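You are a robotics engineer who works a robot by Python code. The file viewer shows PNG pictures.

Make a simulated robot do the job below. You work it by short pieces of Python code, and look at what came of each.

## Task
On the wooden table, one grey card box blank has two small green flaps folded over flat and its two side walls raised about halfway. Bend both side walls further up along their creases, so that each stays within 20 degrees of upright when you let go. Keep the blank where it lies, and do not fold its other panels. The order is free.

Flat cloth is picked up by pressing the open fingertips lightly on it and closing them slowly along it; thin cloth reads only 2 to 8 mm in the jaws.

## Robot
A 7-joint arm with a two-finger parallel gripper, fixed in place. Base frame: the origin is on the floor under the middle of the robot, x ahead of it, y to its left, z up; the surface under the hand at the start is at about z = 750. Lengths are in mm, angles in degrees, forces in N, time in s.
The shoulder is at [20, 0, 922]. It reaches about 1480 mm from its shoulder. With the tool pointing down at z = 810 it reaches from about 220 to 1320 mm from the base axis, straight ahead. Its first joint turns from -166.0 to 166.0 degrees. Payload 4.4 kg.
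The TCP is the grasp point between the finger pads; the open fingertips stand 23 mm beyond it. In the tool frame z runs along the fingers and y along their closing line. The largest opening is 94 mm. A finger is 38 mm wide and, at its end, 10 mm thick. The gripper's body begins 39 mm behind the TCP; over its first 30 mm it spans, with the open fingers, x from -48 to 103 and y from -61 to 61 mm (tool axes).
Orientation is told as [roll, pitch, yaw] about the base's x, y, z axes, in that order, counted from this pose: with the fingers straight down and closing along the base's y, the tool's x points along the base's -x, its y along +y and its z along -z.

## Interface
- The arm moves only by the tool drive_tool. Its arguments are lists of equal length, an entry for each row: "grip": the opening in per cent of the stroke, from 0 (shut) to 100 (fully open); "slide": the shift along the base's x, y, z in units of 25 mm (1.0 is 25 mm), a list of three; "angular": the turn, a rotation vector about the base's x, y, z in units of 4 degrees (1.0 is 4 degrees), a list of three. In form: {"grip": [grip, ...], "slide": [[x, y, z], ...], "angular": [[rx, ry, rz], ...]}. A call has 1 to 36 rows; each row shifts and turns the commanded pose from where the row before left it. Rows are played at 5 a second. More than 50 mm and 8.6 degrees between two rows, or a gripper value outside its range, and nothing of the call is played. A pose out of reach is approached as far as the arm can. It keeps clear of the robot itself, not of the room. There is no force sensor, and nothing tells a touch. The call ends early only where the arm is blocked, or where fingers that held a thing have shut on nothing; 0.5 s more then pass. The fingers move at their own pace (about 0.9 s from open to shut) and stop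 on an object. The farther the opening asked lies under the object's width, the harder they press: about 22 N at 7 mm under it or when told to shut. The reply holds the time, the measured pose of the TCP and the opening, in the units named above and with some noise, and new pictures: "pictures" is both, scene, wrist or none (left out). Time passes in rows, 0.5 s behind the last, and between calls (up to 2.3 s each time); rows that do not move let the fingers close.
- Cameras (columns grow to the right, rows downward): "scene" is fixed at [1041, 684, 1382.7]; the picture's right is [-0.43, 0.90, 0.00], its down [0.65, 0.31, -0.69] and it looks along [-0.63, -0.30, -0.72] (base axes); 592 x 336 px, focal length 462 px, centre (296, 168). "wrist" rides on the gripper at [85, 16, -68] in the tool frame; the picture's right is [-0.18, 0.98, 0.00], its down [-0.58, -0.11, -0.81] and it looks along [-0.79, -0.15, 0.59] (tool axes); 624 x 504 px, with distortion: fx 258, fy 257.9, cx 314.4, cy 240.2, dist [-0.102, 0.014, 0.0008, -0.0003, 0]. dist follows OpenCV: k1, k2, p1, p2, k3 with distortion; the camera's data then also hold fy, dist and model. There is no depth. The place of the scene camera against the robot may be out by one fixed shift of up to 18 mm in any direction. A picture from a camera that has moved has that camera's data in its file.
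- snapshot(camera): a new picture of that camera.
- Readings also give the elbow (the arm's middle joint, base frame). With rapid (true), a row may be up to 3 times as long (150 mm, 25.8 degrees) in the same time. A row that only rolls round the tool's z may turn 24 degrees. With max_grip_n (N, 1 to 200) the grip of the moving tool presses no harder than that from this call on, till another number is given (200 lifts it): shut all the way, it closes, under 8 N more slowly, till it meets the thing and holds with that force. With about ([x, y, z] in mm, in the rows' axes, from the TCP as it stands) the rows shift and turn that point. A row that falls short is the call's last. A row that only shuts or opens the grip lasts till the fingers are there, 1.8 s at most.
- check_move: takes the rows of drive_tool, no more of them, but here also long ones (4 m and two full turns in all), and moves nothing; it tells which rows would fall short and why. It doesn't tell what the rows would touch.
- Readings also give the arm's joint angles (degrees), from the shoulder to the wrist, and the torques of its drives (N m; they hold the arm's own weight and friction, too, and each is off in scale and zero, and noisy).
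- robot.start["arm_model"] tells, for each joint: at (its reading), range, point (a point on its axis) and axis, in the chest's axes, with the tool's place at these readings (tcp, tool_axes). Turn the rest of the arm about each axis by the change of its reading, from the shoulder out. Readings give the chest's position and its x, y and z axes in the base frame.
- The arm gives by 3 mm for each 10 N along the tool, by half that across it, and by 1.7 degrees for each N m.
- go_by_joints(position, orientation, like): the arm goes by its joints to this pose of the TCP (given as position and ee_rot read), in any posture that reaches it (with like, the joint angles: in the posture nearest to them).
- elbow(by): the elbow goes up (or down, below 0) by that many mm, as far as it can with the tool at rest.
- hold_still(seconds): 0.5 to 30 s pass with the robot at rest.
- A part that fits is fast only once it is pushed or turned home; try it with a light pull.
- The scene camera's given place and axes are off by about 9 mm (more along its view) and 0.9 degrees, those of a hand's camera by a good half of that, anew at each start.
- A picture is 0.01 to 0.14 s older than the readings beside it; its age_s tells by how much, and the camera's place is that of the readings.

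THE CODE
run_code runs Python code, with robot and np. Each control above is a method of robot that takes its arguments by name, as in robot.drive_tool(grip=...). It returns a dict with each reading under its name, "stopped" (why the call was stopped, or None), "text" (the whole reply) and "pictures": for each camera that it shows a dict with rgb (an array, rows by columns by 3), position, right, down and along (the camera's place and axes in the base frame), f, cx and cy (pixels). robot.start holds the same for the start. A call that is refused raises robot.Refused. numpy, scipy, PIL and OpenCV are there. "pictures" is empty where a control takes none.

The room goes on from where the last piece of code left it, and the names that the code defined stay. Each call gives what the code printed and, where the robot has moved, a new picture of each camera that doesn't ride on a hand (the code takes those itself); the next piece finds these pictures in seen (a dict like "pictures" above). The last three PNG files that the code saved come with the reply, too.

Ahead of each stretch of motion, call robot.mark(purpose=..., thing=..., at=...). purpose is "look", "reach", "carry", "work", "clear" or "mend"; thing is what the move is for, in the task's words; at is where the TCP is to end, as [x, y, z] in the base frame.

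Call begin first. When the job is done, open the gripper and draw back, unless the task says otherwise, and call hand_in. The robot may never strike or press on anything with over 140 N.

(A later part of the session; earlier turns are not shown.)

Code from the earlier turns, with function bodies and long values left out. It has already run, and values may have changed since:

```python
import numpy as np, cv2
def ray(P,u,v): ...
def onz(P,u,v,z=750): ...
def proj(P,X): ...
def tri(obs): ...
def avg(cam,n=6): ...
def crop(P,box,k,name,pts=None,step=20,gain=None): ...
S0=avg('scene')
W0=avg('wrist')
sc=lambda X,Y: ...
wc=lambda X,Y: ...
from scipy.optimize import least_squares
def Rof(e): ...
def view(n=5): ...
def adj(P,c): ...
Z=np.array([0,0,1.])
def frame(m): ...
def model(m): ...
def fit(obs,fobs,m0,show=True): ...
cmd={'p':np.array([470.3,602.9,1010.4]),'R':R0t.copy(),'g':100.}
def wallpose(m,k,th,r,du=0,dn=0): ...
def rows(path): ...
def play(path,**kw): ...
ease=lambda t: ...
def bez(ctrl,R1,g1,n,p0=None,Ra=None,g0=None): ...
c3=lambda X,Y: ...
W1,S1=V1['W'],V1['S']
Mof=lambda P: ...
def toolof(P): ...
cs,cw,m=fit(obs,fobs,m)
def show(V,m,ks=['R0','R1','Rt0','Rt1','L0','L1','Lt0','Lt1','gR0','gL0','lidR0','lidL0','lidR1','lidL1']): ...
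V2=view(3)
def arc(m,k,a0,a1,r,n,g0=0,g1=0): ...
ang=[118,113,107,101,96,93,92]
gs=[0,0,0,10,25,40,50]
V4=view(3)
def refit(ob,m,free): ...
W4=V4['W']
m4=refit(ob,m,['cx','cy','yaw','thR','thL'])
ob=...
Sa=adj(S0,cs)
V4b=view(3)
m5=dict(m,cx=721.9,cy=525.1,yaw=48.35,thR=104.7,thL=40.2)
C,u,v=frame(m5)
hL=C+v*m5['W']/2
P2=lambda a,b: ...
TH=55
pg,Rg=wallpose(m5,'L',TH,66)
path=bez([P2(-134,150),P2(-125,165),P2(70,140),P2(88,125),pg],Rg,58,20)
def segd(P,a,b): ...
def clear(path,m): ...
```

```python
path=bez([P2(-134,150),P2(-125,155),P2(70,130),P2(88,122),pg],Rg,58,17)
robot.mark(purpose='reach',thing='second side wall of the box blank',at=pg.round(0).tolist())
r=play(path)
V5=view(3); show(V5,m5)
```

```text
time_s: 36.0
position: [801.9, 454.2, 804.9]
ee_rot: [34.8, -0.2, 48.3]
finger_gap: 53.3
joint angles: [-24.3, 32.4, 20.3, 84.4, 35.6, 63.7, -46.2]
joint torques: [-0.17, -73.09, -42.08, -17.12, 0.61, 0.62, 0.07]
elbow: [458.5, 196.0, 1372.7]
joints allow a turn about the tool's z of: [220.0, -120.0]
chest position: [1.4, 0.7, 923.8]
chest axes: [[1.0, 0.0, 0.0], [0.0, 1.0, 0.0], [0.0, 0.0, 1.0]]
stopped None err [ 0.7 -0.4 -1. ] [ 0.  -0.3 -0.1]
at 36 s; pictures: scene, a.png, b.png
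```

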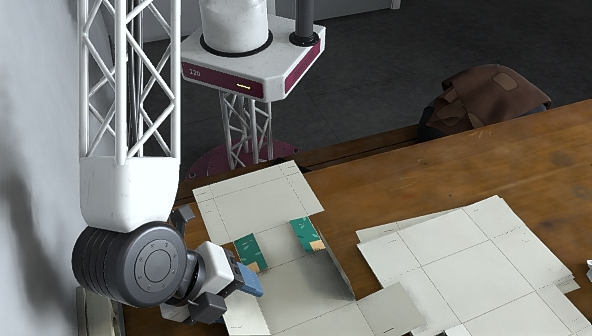

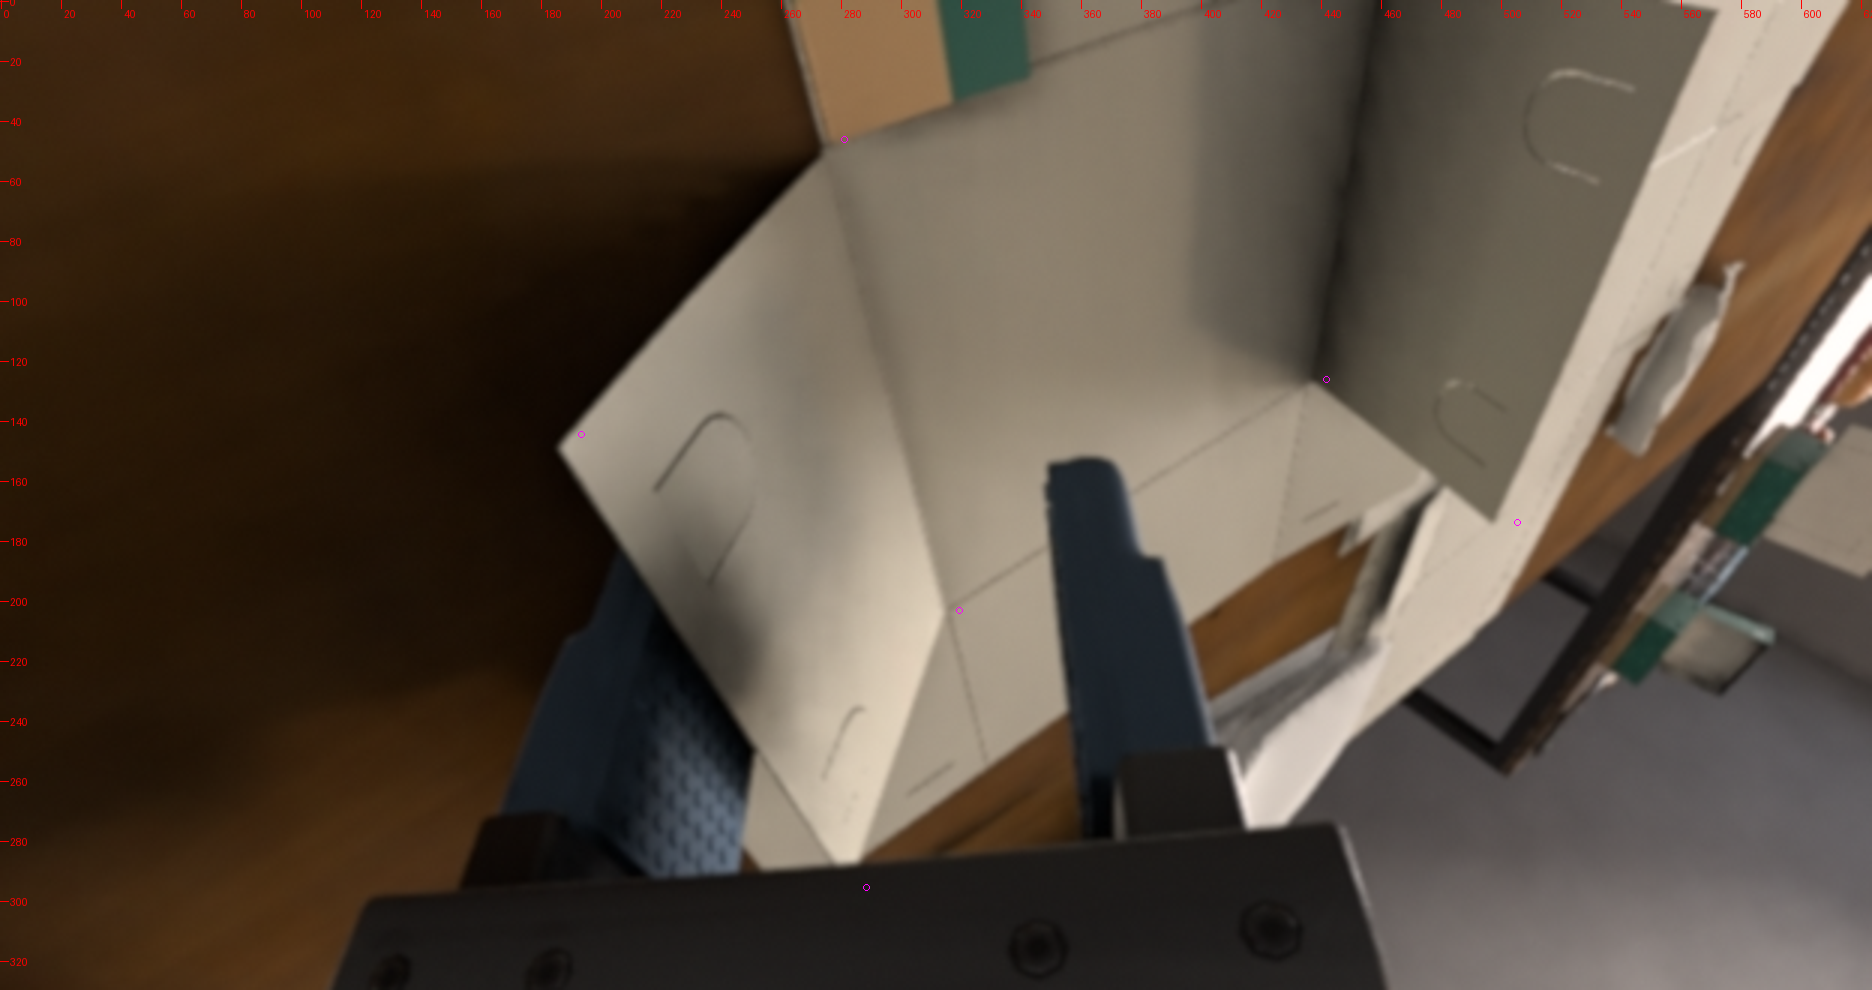

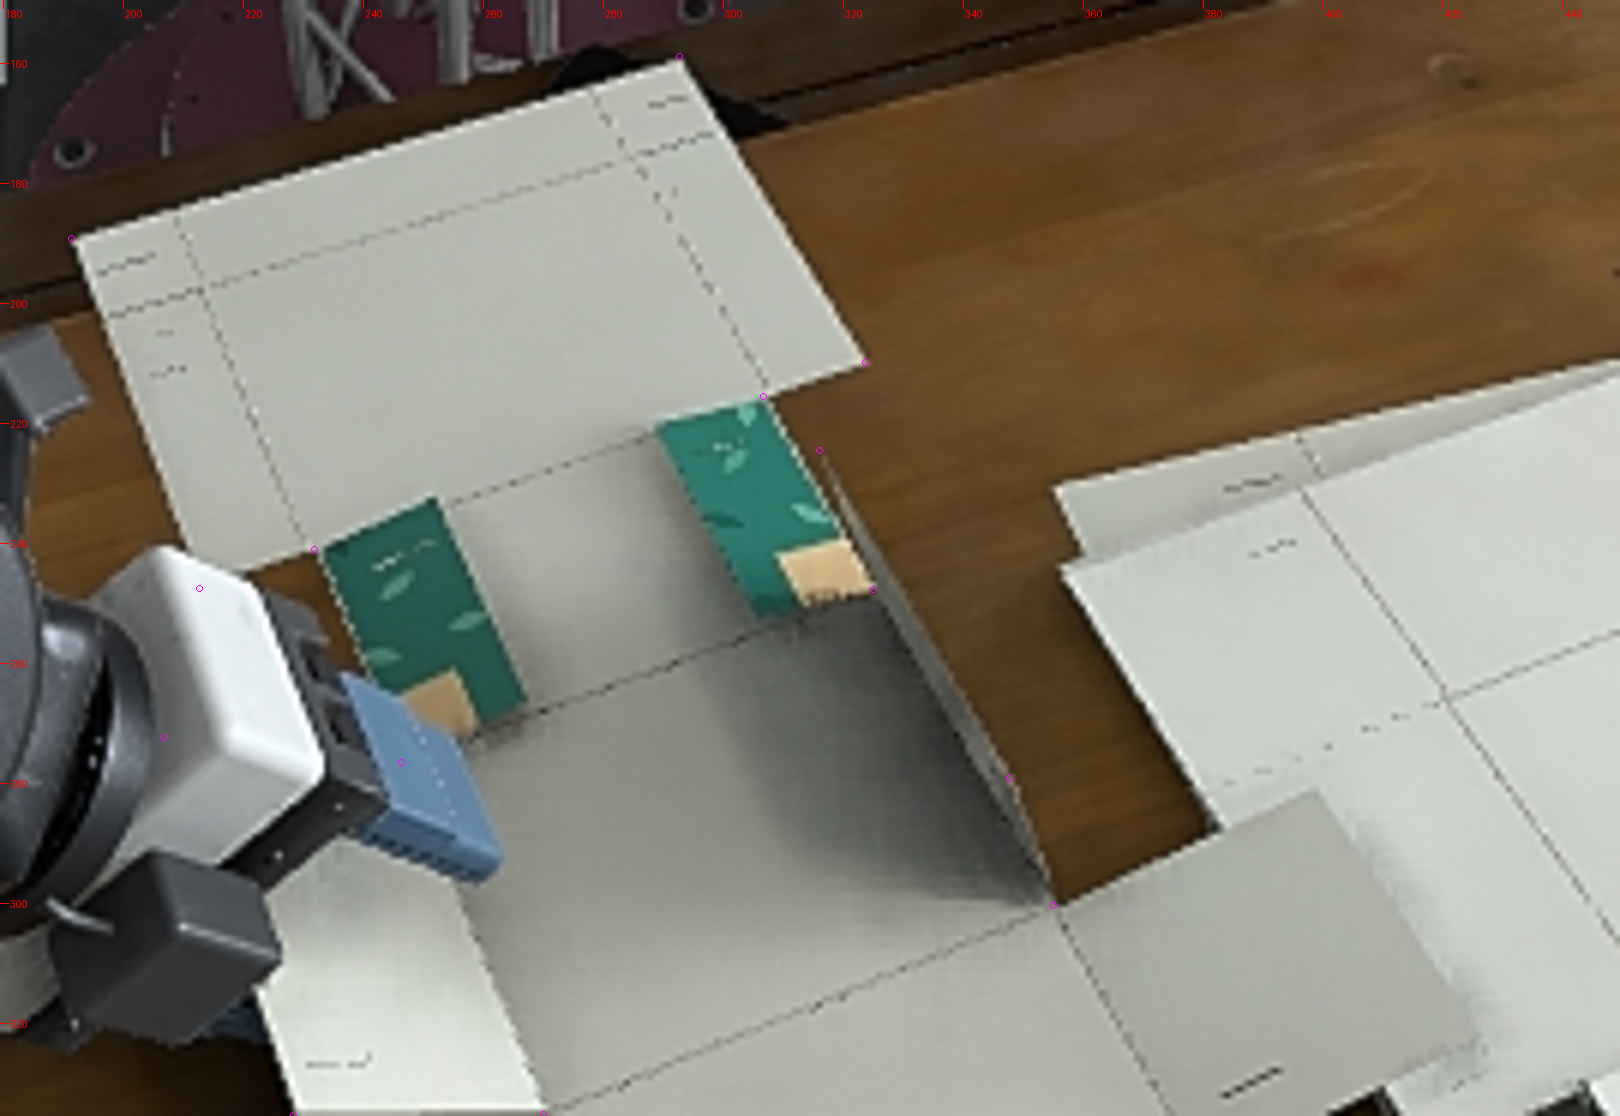

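```python
robot.mark(purpose='reach',thing='second side wall of the box blank',at=pg.round(0).tolist())
r=play([(pg,Rg,g) for g in (46,36,26,16,0)],max_grip_n=8)
V6=view(2); show(V6,dict(m5,thL=55))
```

```text
time_s: 43.7
position: [801.9, 454.3, 805.1]
ee_rot: [35.0, -0.1, 48.4]
finger_gap: 1.0
joint angles: [-24.3, 32.4, 20.3, 84.4, 35.6, 63.7, -46.3]
joint torques: [-0.61, -73.34, -41.27, -17.25, 0.5, 0.56, 0.03]
elbow: [458.5, 196.0, 1372.7]
joints allow a turn about the tool's z of: [220.0, -120.0]
chest position: [1.4, 0.7, 923.8]
chest axes: [[1.0, 0.0, 0.0], [0.0, 1.0, 0.0], [0.0, 0.0, 1.0]]
stopped None err [ 0.7 -0.3 -0.8] [ 0.1 -0.1  0. ]
at 44 s; pictures: scene, a.png, b.png
```

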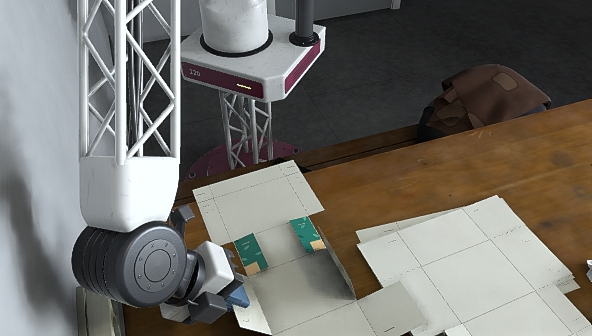

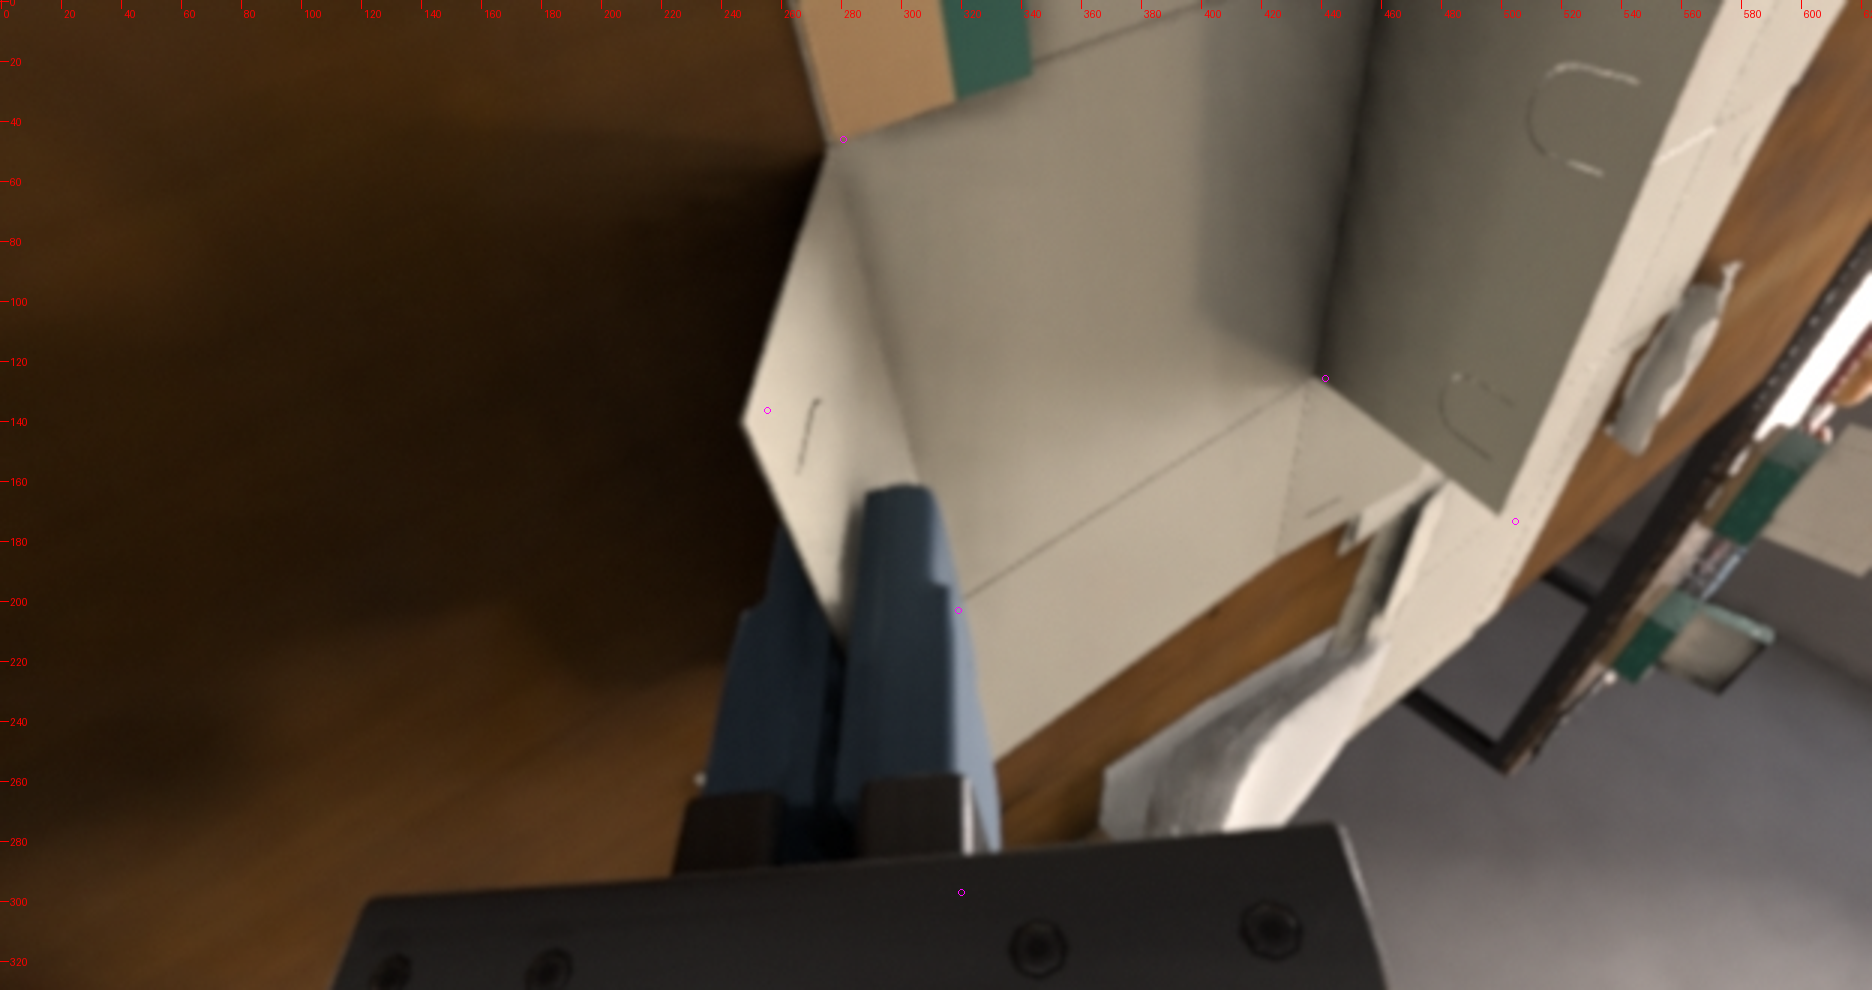

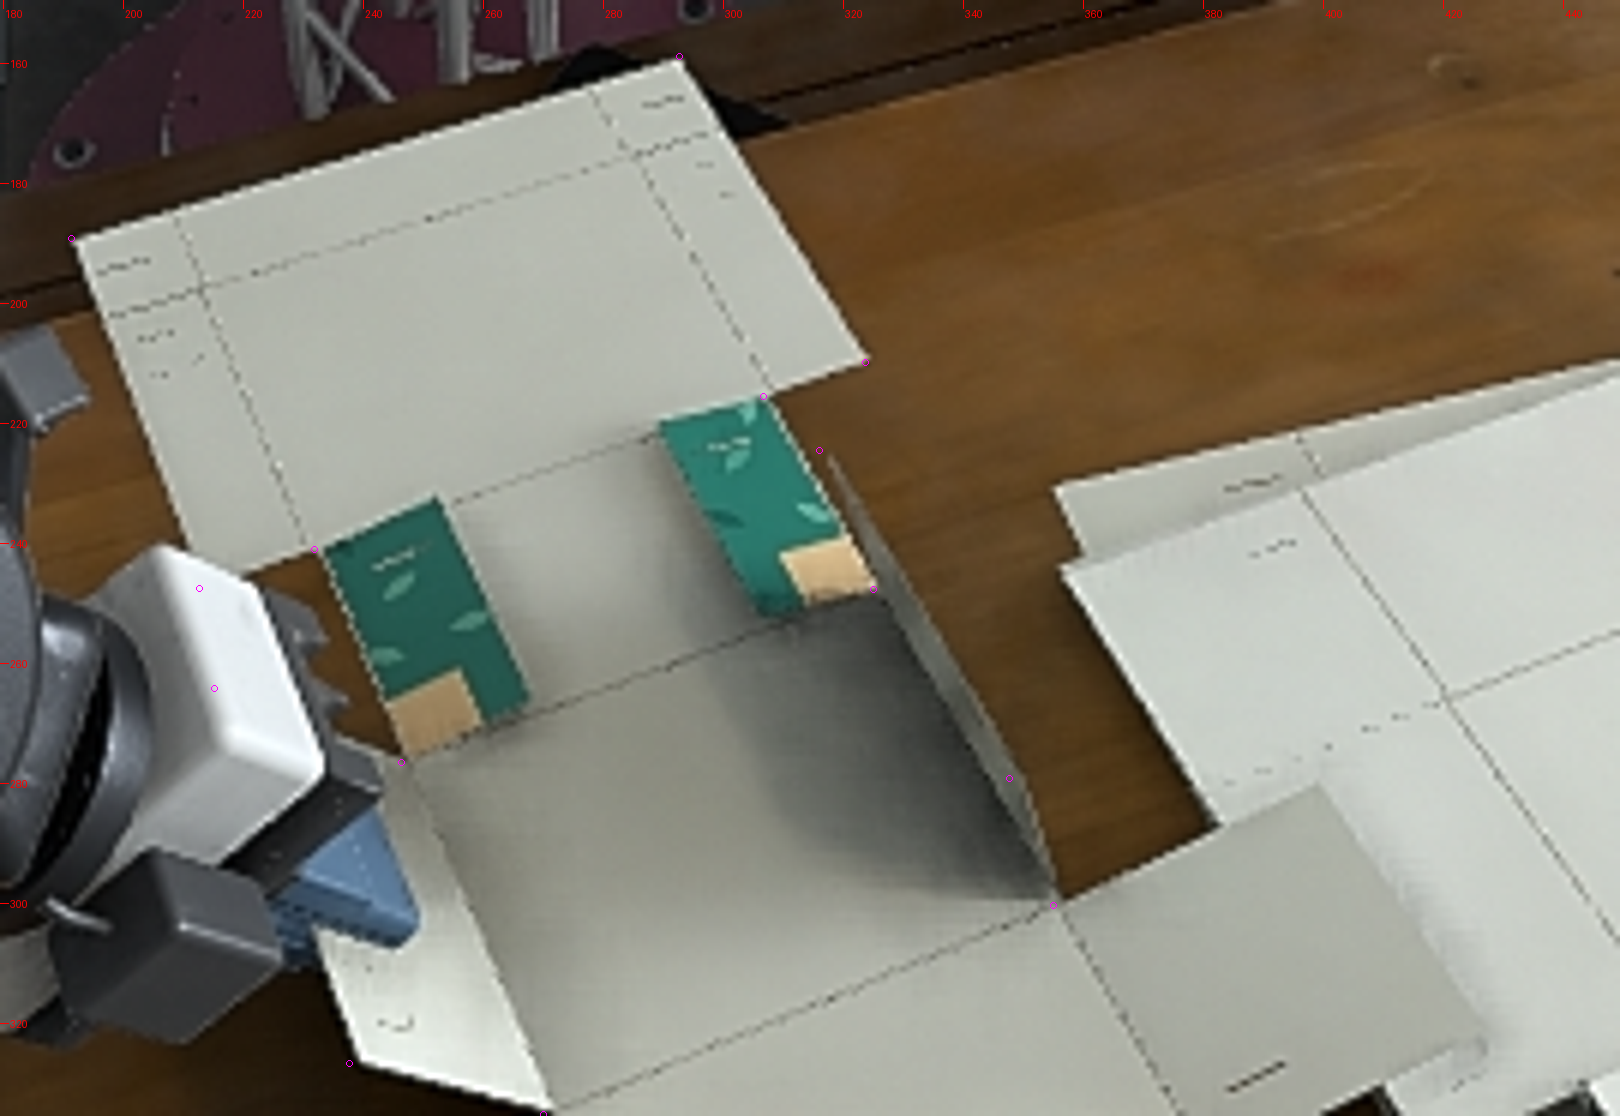

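```python
path=arc(m5,'L',TH,110,66,13)
robot.mark(purpose='work',thing='second side wall of the box blank',at=path[-1][0].round(0).tolist())
r=play(path)
if r['stopped'] is None:
    ang=[108,104,99,96,94,94]; gs=[0,0,8,20,34,44]
    path=[(*wallpose(m5,'L',a,66),g) for a,g in zip(ang,gs)]
    robot.mark(purpose='clear',thing='second side wall of the box blank',at=path[-1][0].round(0).tolist())
    r=play(path)
V7=view(3); show(V7,dict(m5,thL=95))
```

```text
time_s: 46.7
position: [755.5, 494.9, 814.2]
ee_rot: [-19.9, 0.0, 48.5]
finger_gap: 0.4
joint angles: [-37.7, 26.1, 20.8, 92.2, -30.3, 41.3, 12.3]
joint torques: [0.09, -66.88, -40.38, -16.93, -0.11, 0.24, -0.07]
elbow: [358.2, 262.7, 1420.6]
joints allow a turn about the tool's z of: [160.0, -180.0]
chest position: [1.4, 0.7, 923.8]
chest axes: [[1.0, 0.0, 0.0], [0.0, 1.0, 0.0], [0.0, 0.0, 1.0]]
stopped None err [-0.5  0.2  0.3] [0.1 0.1 0.1]
time_s: 48.4
position: [770.7, 483.1, 818.0]
ee_rot: [-4.2, -0.1, 48.5]
finger_gap: 41.9
joint angles: [-33.6, 27.3, 18.6, 91.8, -6.1, 41.3, -10.3]
joint torques: [-0.71, -67.95, -40.6, -17.44, -0.03, 0.11, -0.01]
elbow: [378.7, 239.5, 1423.0]
joints allow a turn about the tool's z of: [180.0, -160.0]
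chest position: [1.4, 0.7, 923.8]
chest axes: [[1.0, -0.0001, 0.0], [0.0001, 1.0, 0.0], [0.0, 0.0, 1.0]]
stopped None err [1.2 0.3 0.3] [-0.1 -0.2  0.1]
at 48 s; pictures: scene, a.png, b.png
```

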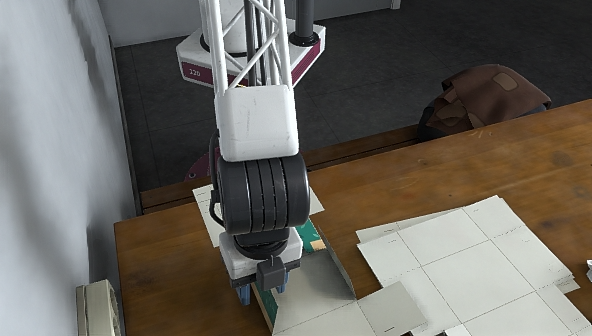

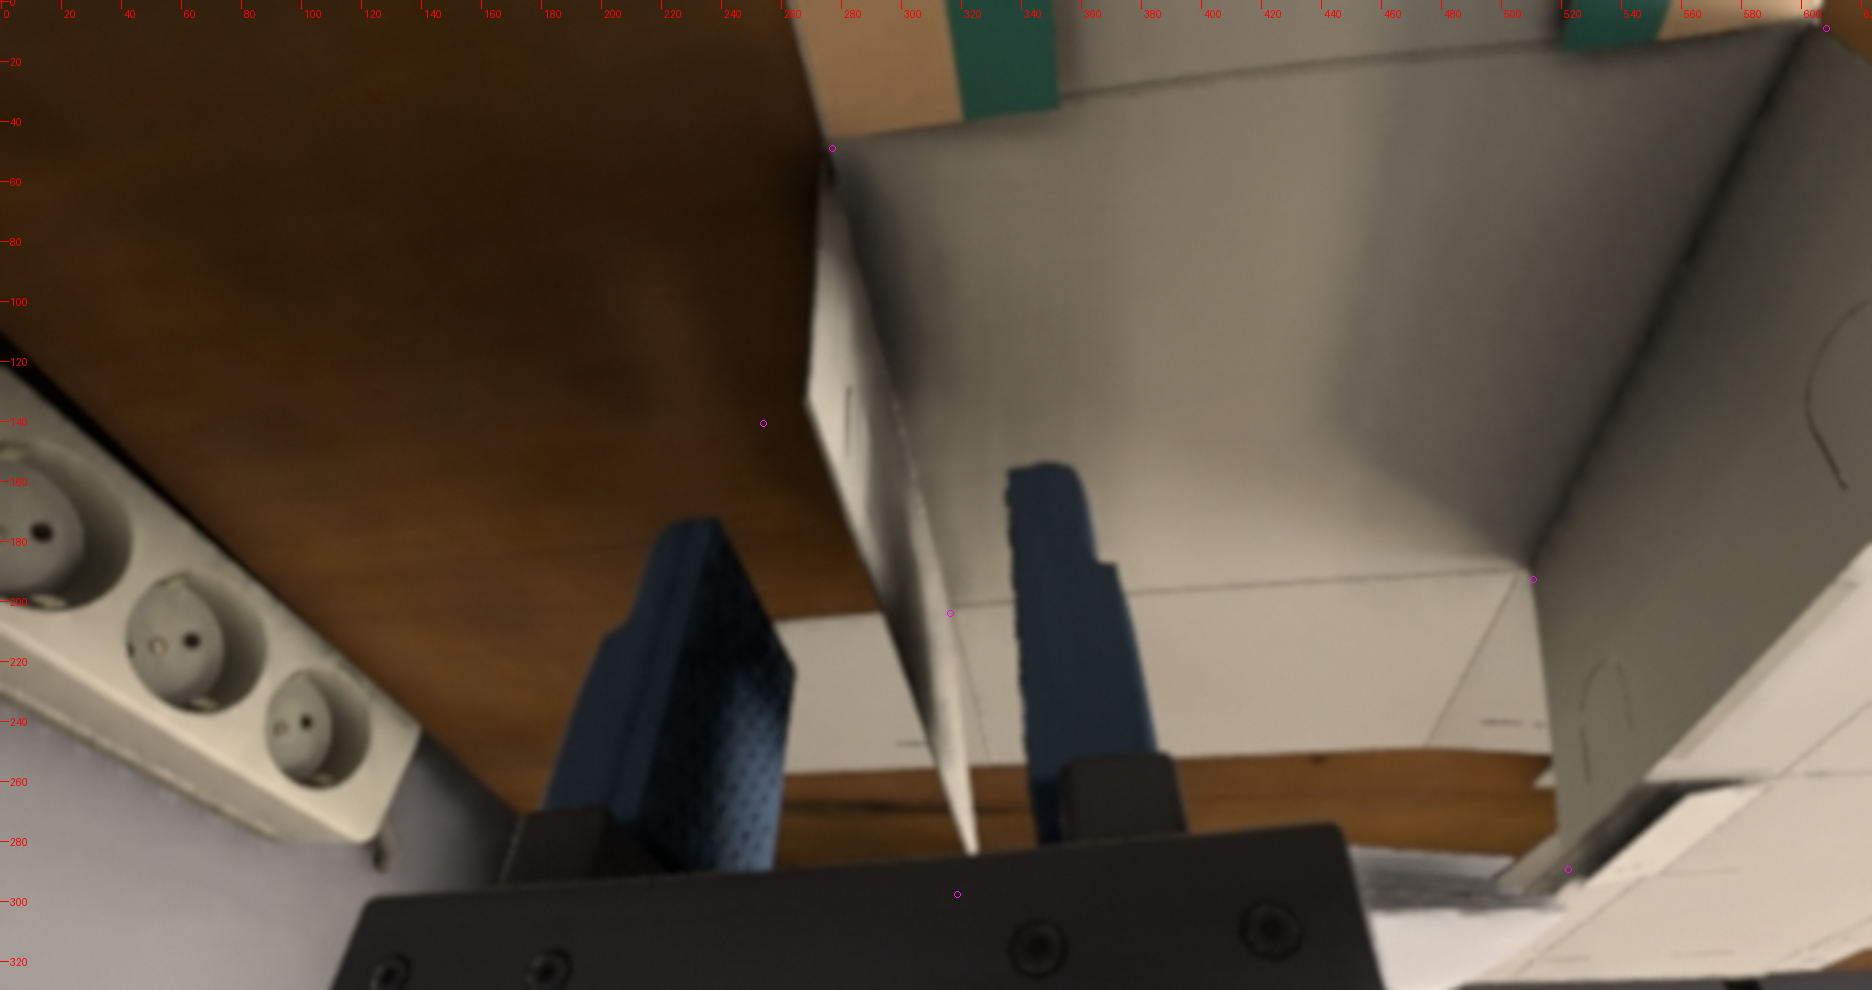

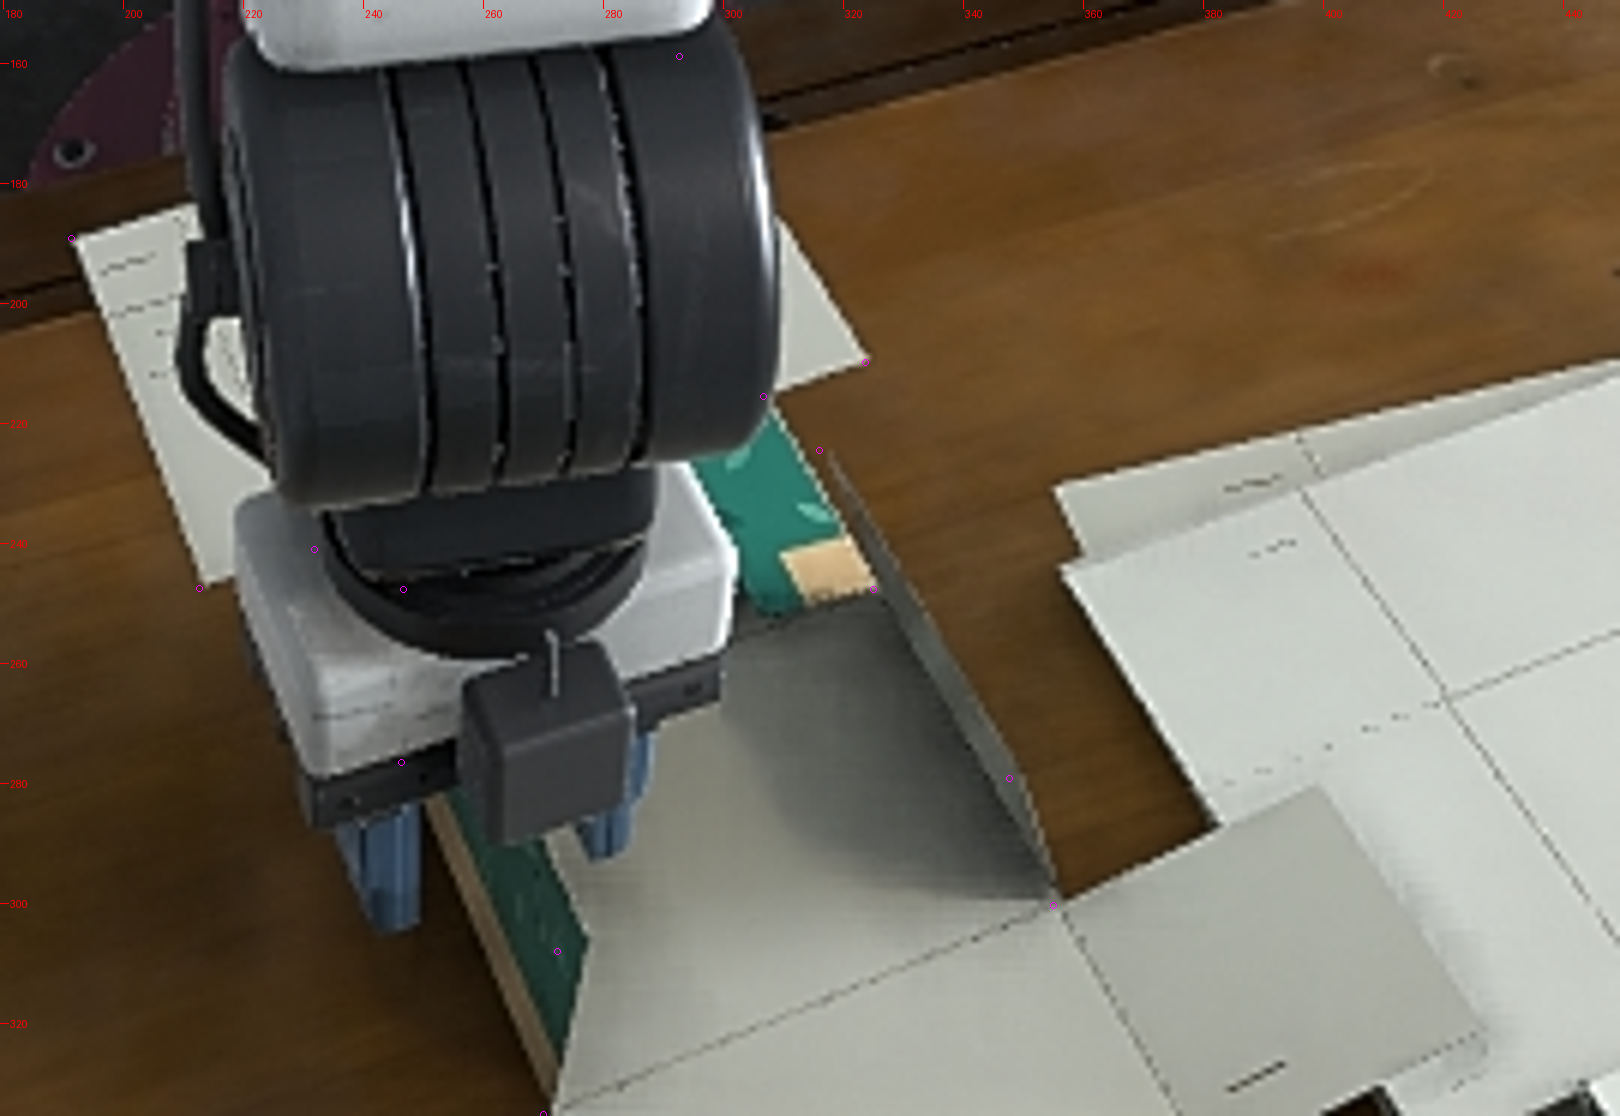

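```python
pe=hL-u*90-v*30+Z*230; Re=wallpose(m5,'L',90,66)[1]
path=bez([cmd['p']+Z*120-v*8,pe],Re,100,11)
robot.mark(purpose='clear',thing='box blank',at=pe.round(0).tolist())
r=play(path)
V8=view(5); show(V8,dict(m5,thL=99))
```

```text
time_s: 50.9
position: [690.9, 432.5, 983.0]
ee_rot: [-0.4, 0.0, 48.5]
finger_gap: 92.6
joint angles: [-32.9, 13.2, 16.4, 100.1, -0.4, 50.1, -15.4]
joint torques: [-0.64, -53.01, -36.66, -19.23, 0.04, 0.08, 0.03]
elbow: [263.8, 156.4, 1521.9]
joints allow a turn about the tool's z of: [180.0, -150.0]
chest position: [1.4, 0.7, 923.8]
chest axes: [[1.0, 0.0, 0.0], [0.0, 1.0, 0.0], [0.0, 0.0, 1.0]]
stopped None err [0.2 0.1 1.1] [-0.3 -0.3  0.1]
at 51 s; pictures: scene, a.png, b.png
```

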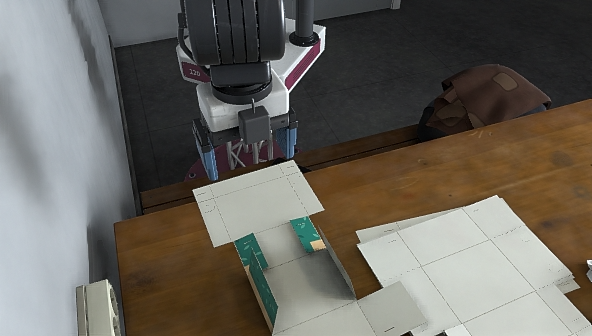

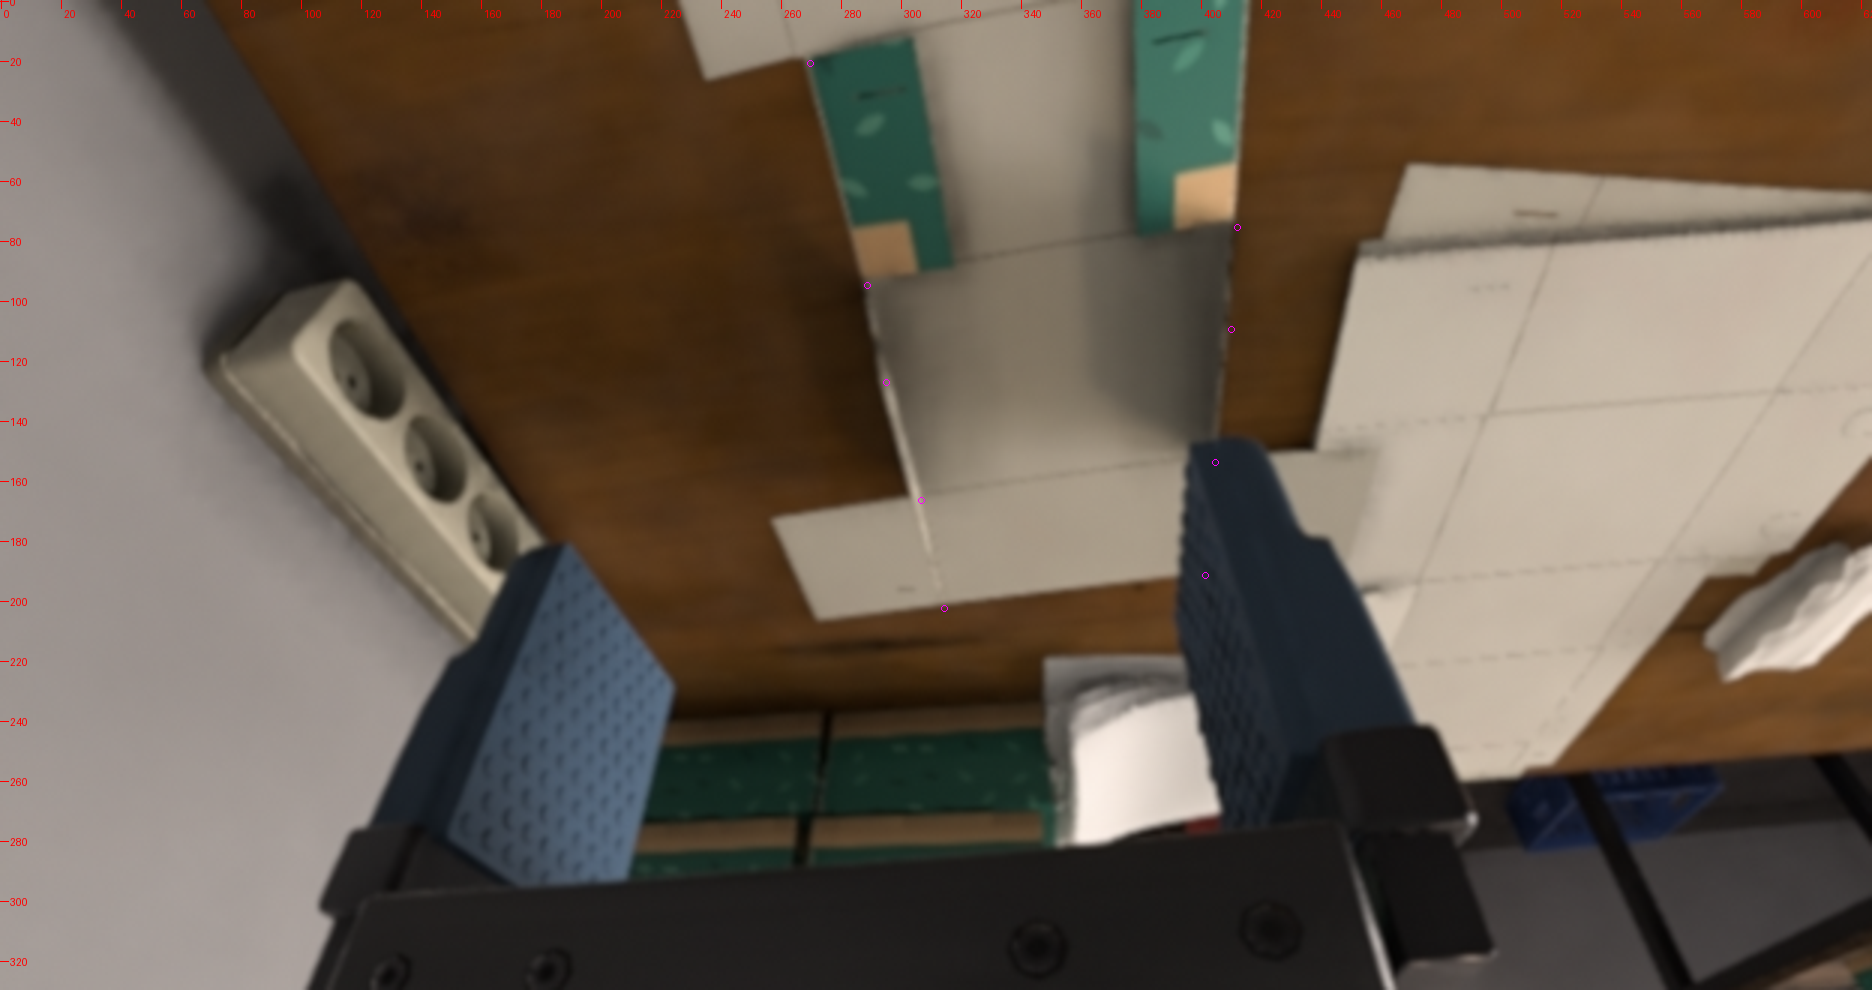

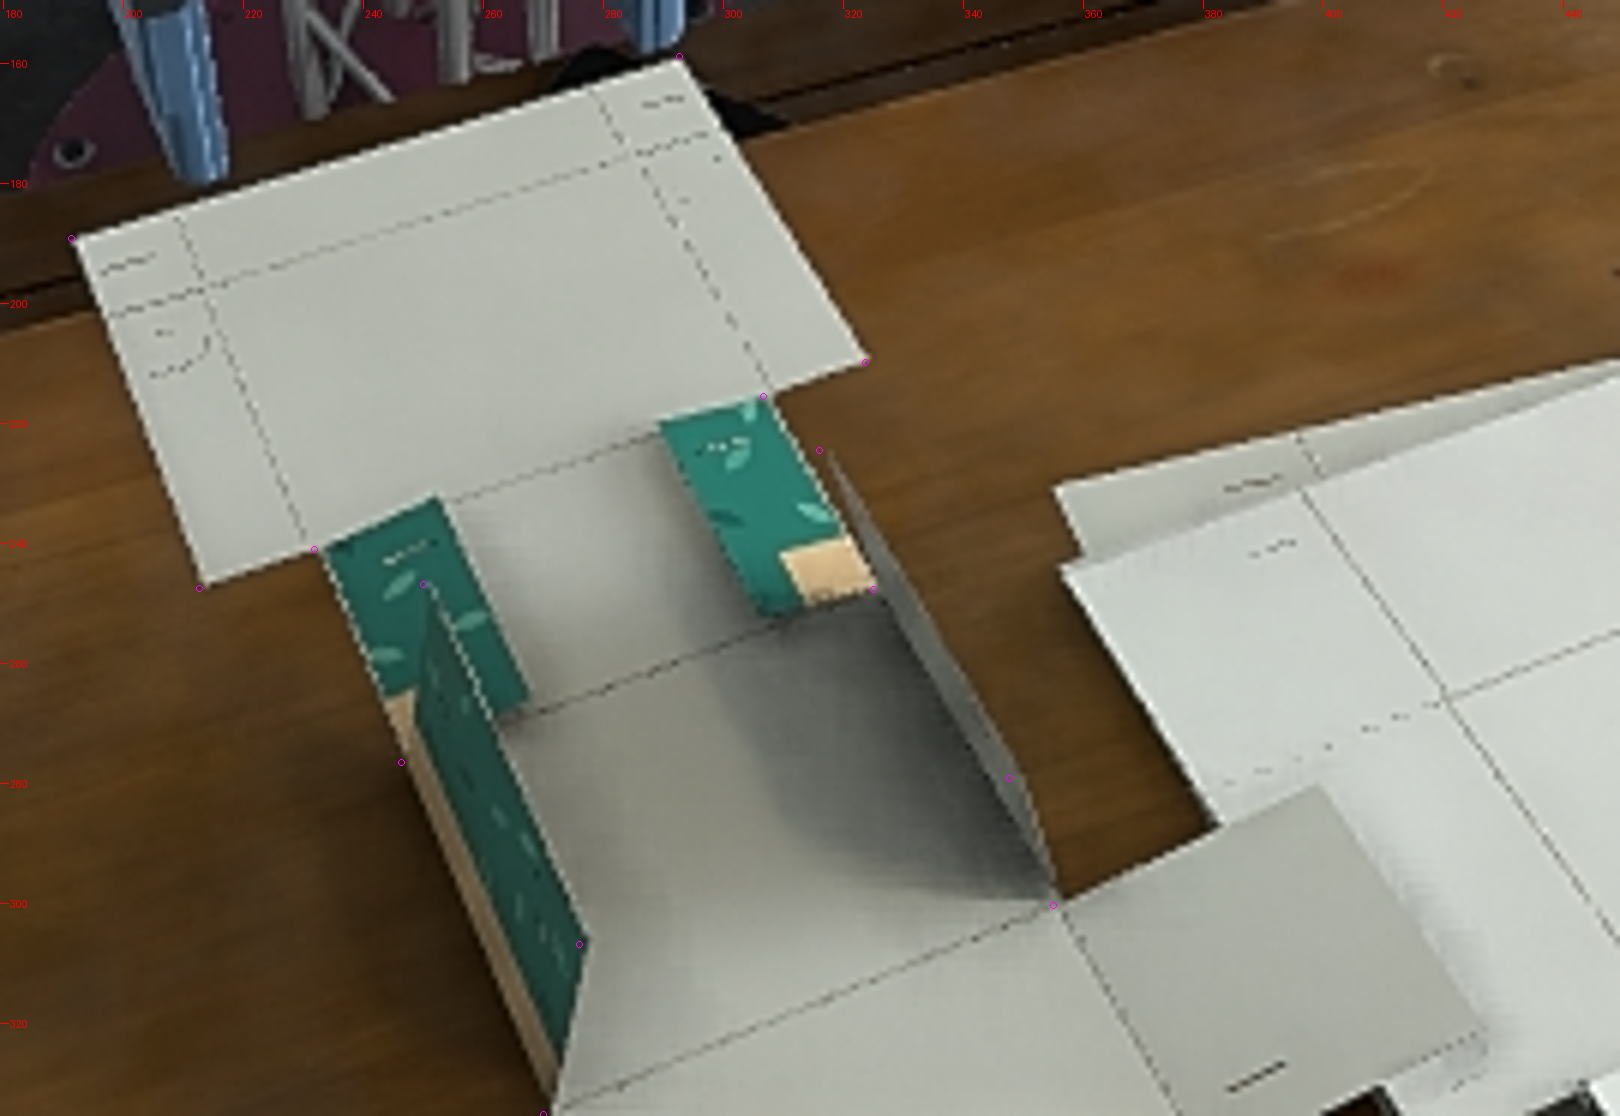

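```python
ob=[('S',V8['S'],k,sc(*a)) for k,a in {'R0':(879,588),'R1':(1058,903),'L0':(407,760),'L1':(553,1111),'Lt0':(429,583),'Lt1':(590,938),'Rt0':(829,449),'Rt1':(1023,776),'lidL0':(75,239),'lidR0':(682,58),'lidL1':(203,587),'lidR1':(869,359)}.items()]
mf=refit(ob,m5,['cx','cy','yaw','thR','thL'])
print('shift',np.hypot(mf['cx']-m['cx'],mf['cy']-m['cy']),'turn',mf['yaw']-m['yaw'])
# both walls are nearly edge-on to the wrist camera: their planes pass through it
q=adj(V8['W'],cw)['position']; Cf,uf,vf=frame(mf)
for s in(-1,1):
    d=q-(Cf+s*vf*mf['W']/2); print(np.degrees(np.arctan2(d[2],s*d@vf)).round(1))
```

```text
{'cx': 720.7, 'cy': 526.3, 'yaw': 48.5, 'thR': 103.8, 'thL': 99.2} res [-0.1 -0.1  0.3 -0.1  0.   0.1 -0.3  0.2  0.3 -0.1 -0.1  0.6 -0.  -0.5
 -0.4 -0.4  0.  -0.1 -0.  -0.4  0.2  0.1  0.1  0.2]
shift 1.6082398184938693 turn 0.17700112636975973
105.7
100.0
at 51 s; pictures: none, as the robot has not moved
```

Request:
hand_in()

```text
Handed in.
```

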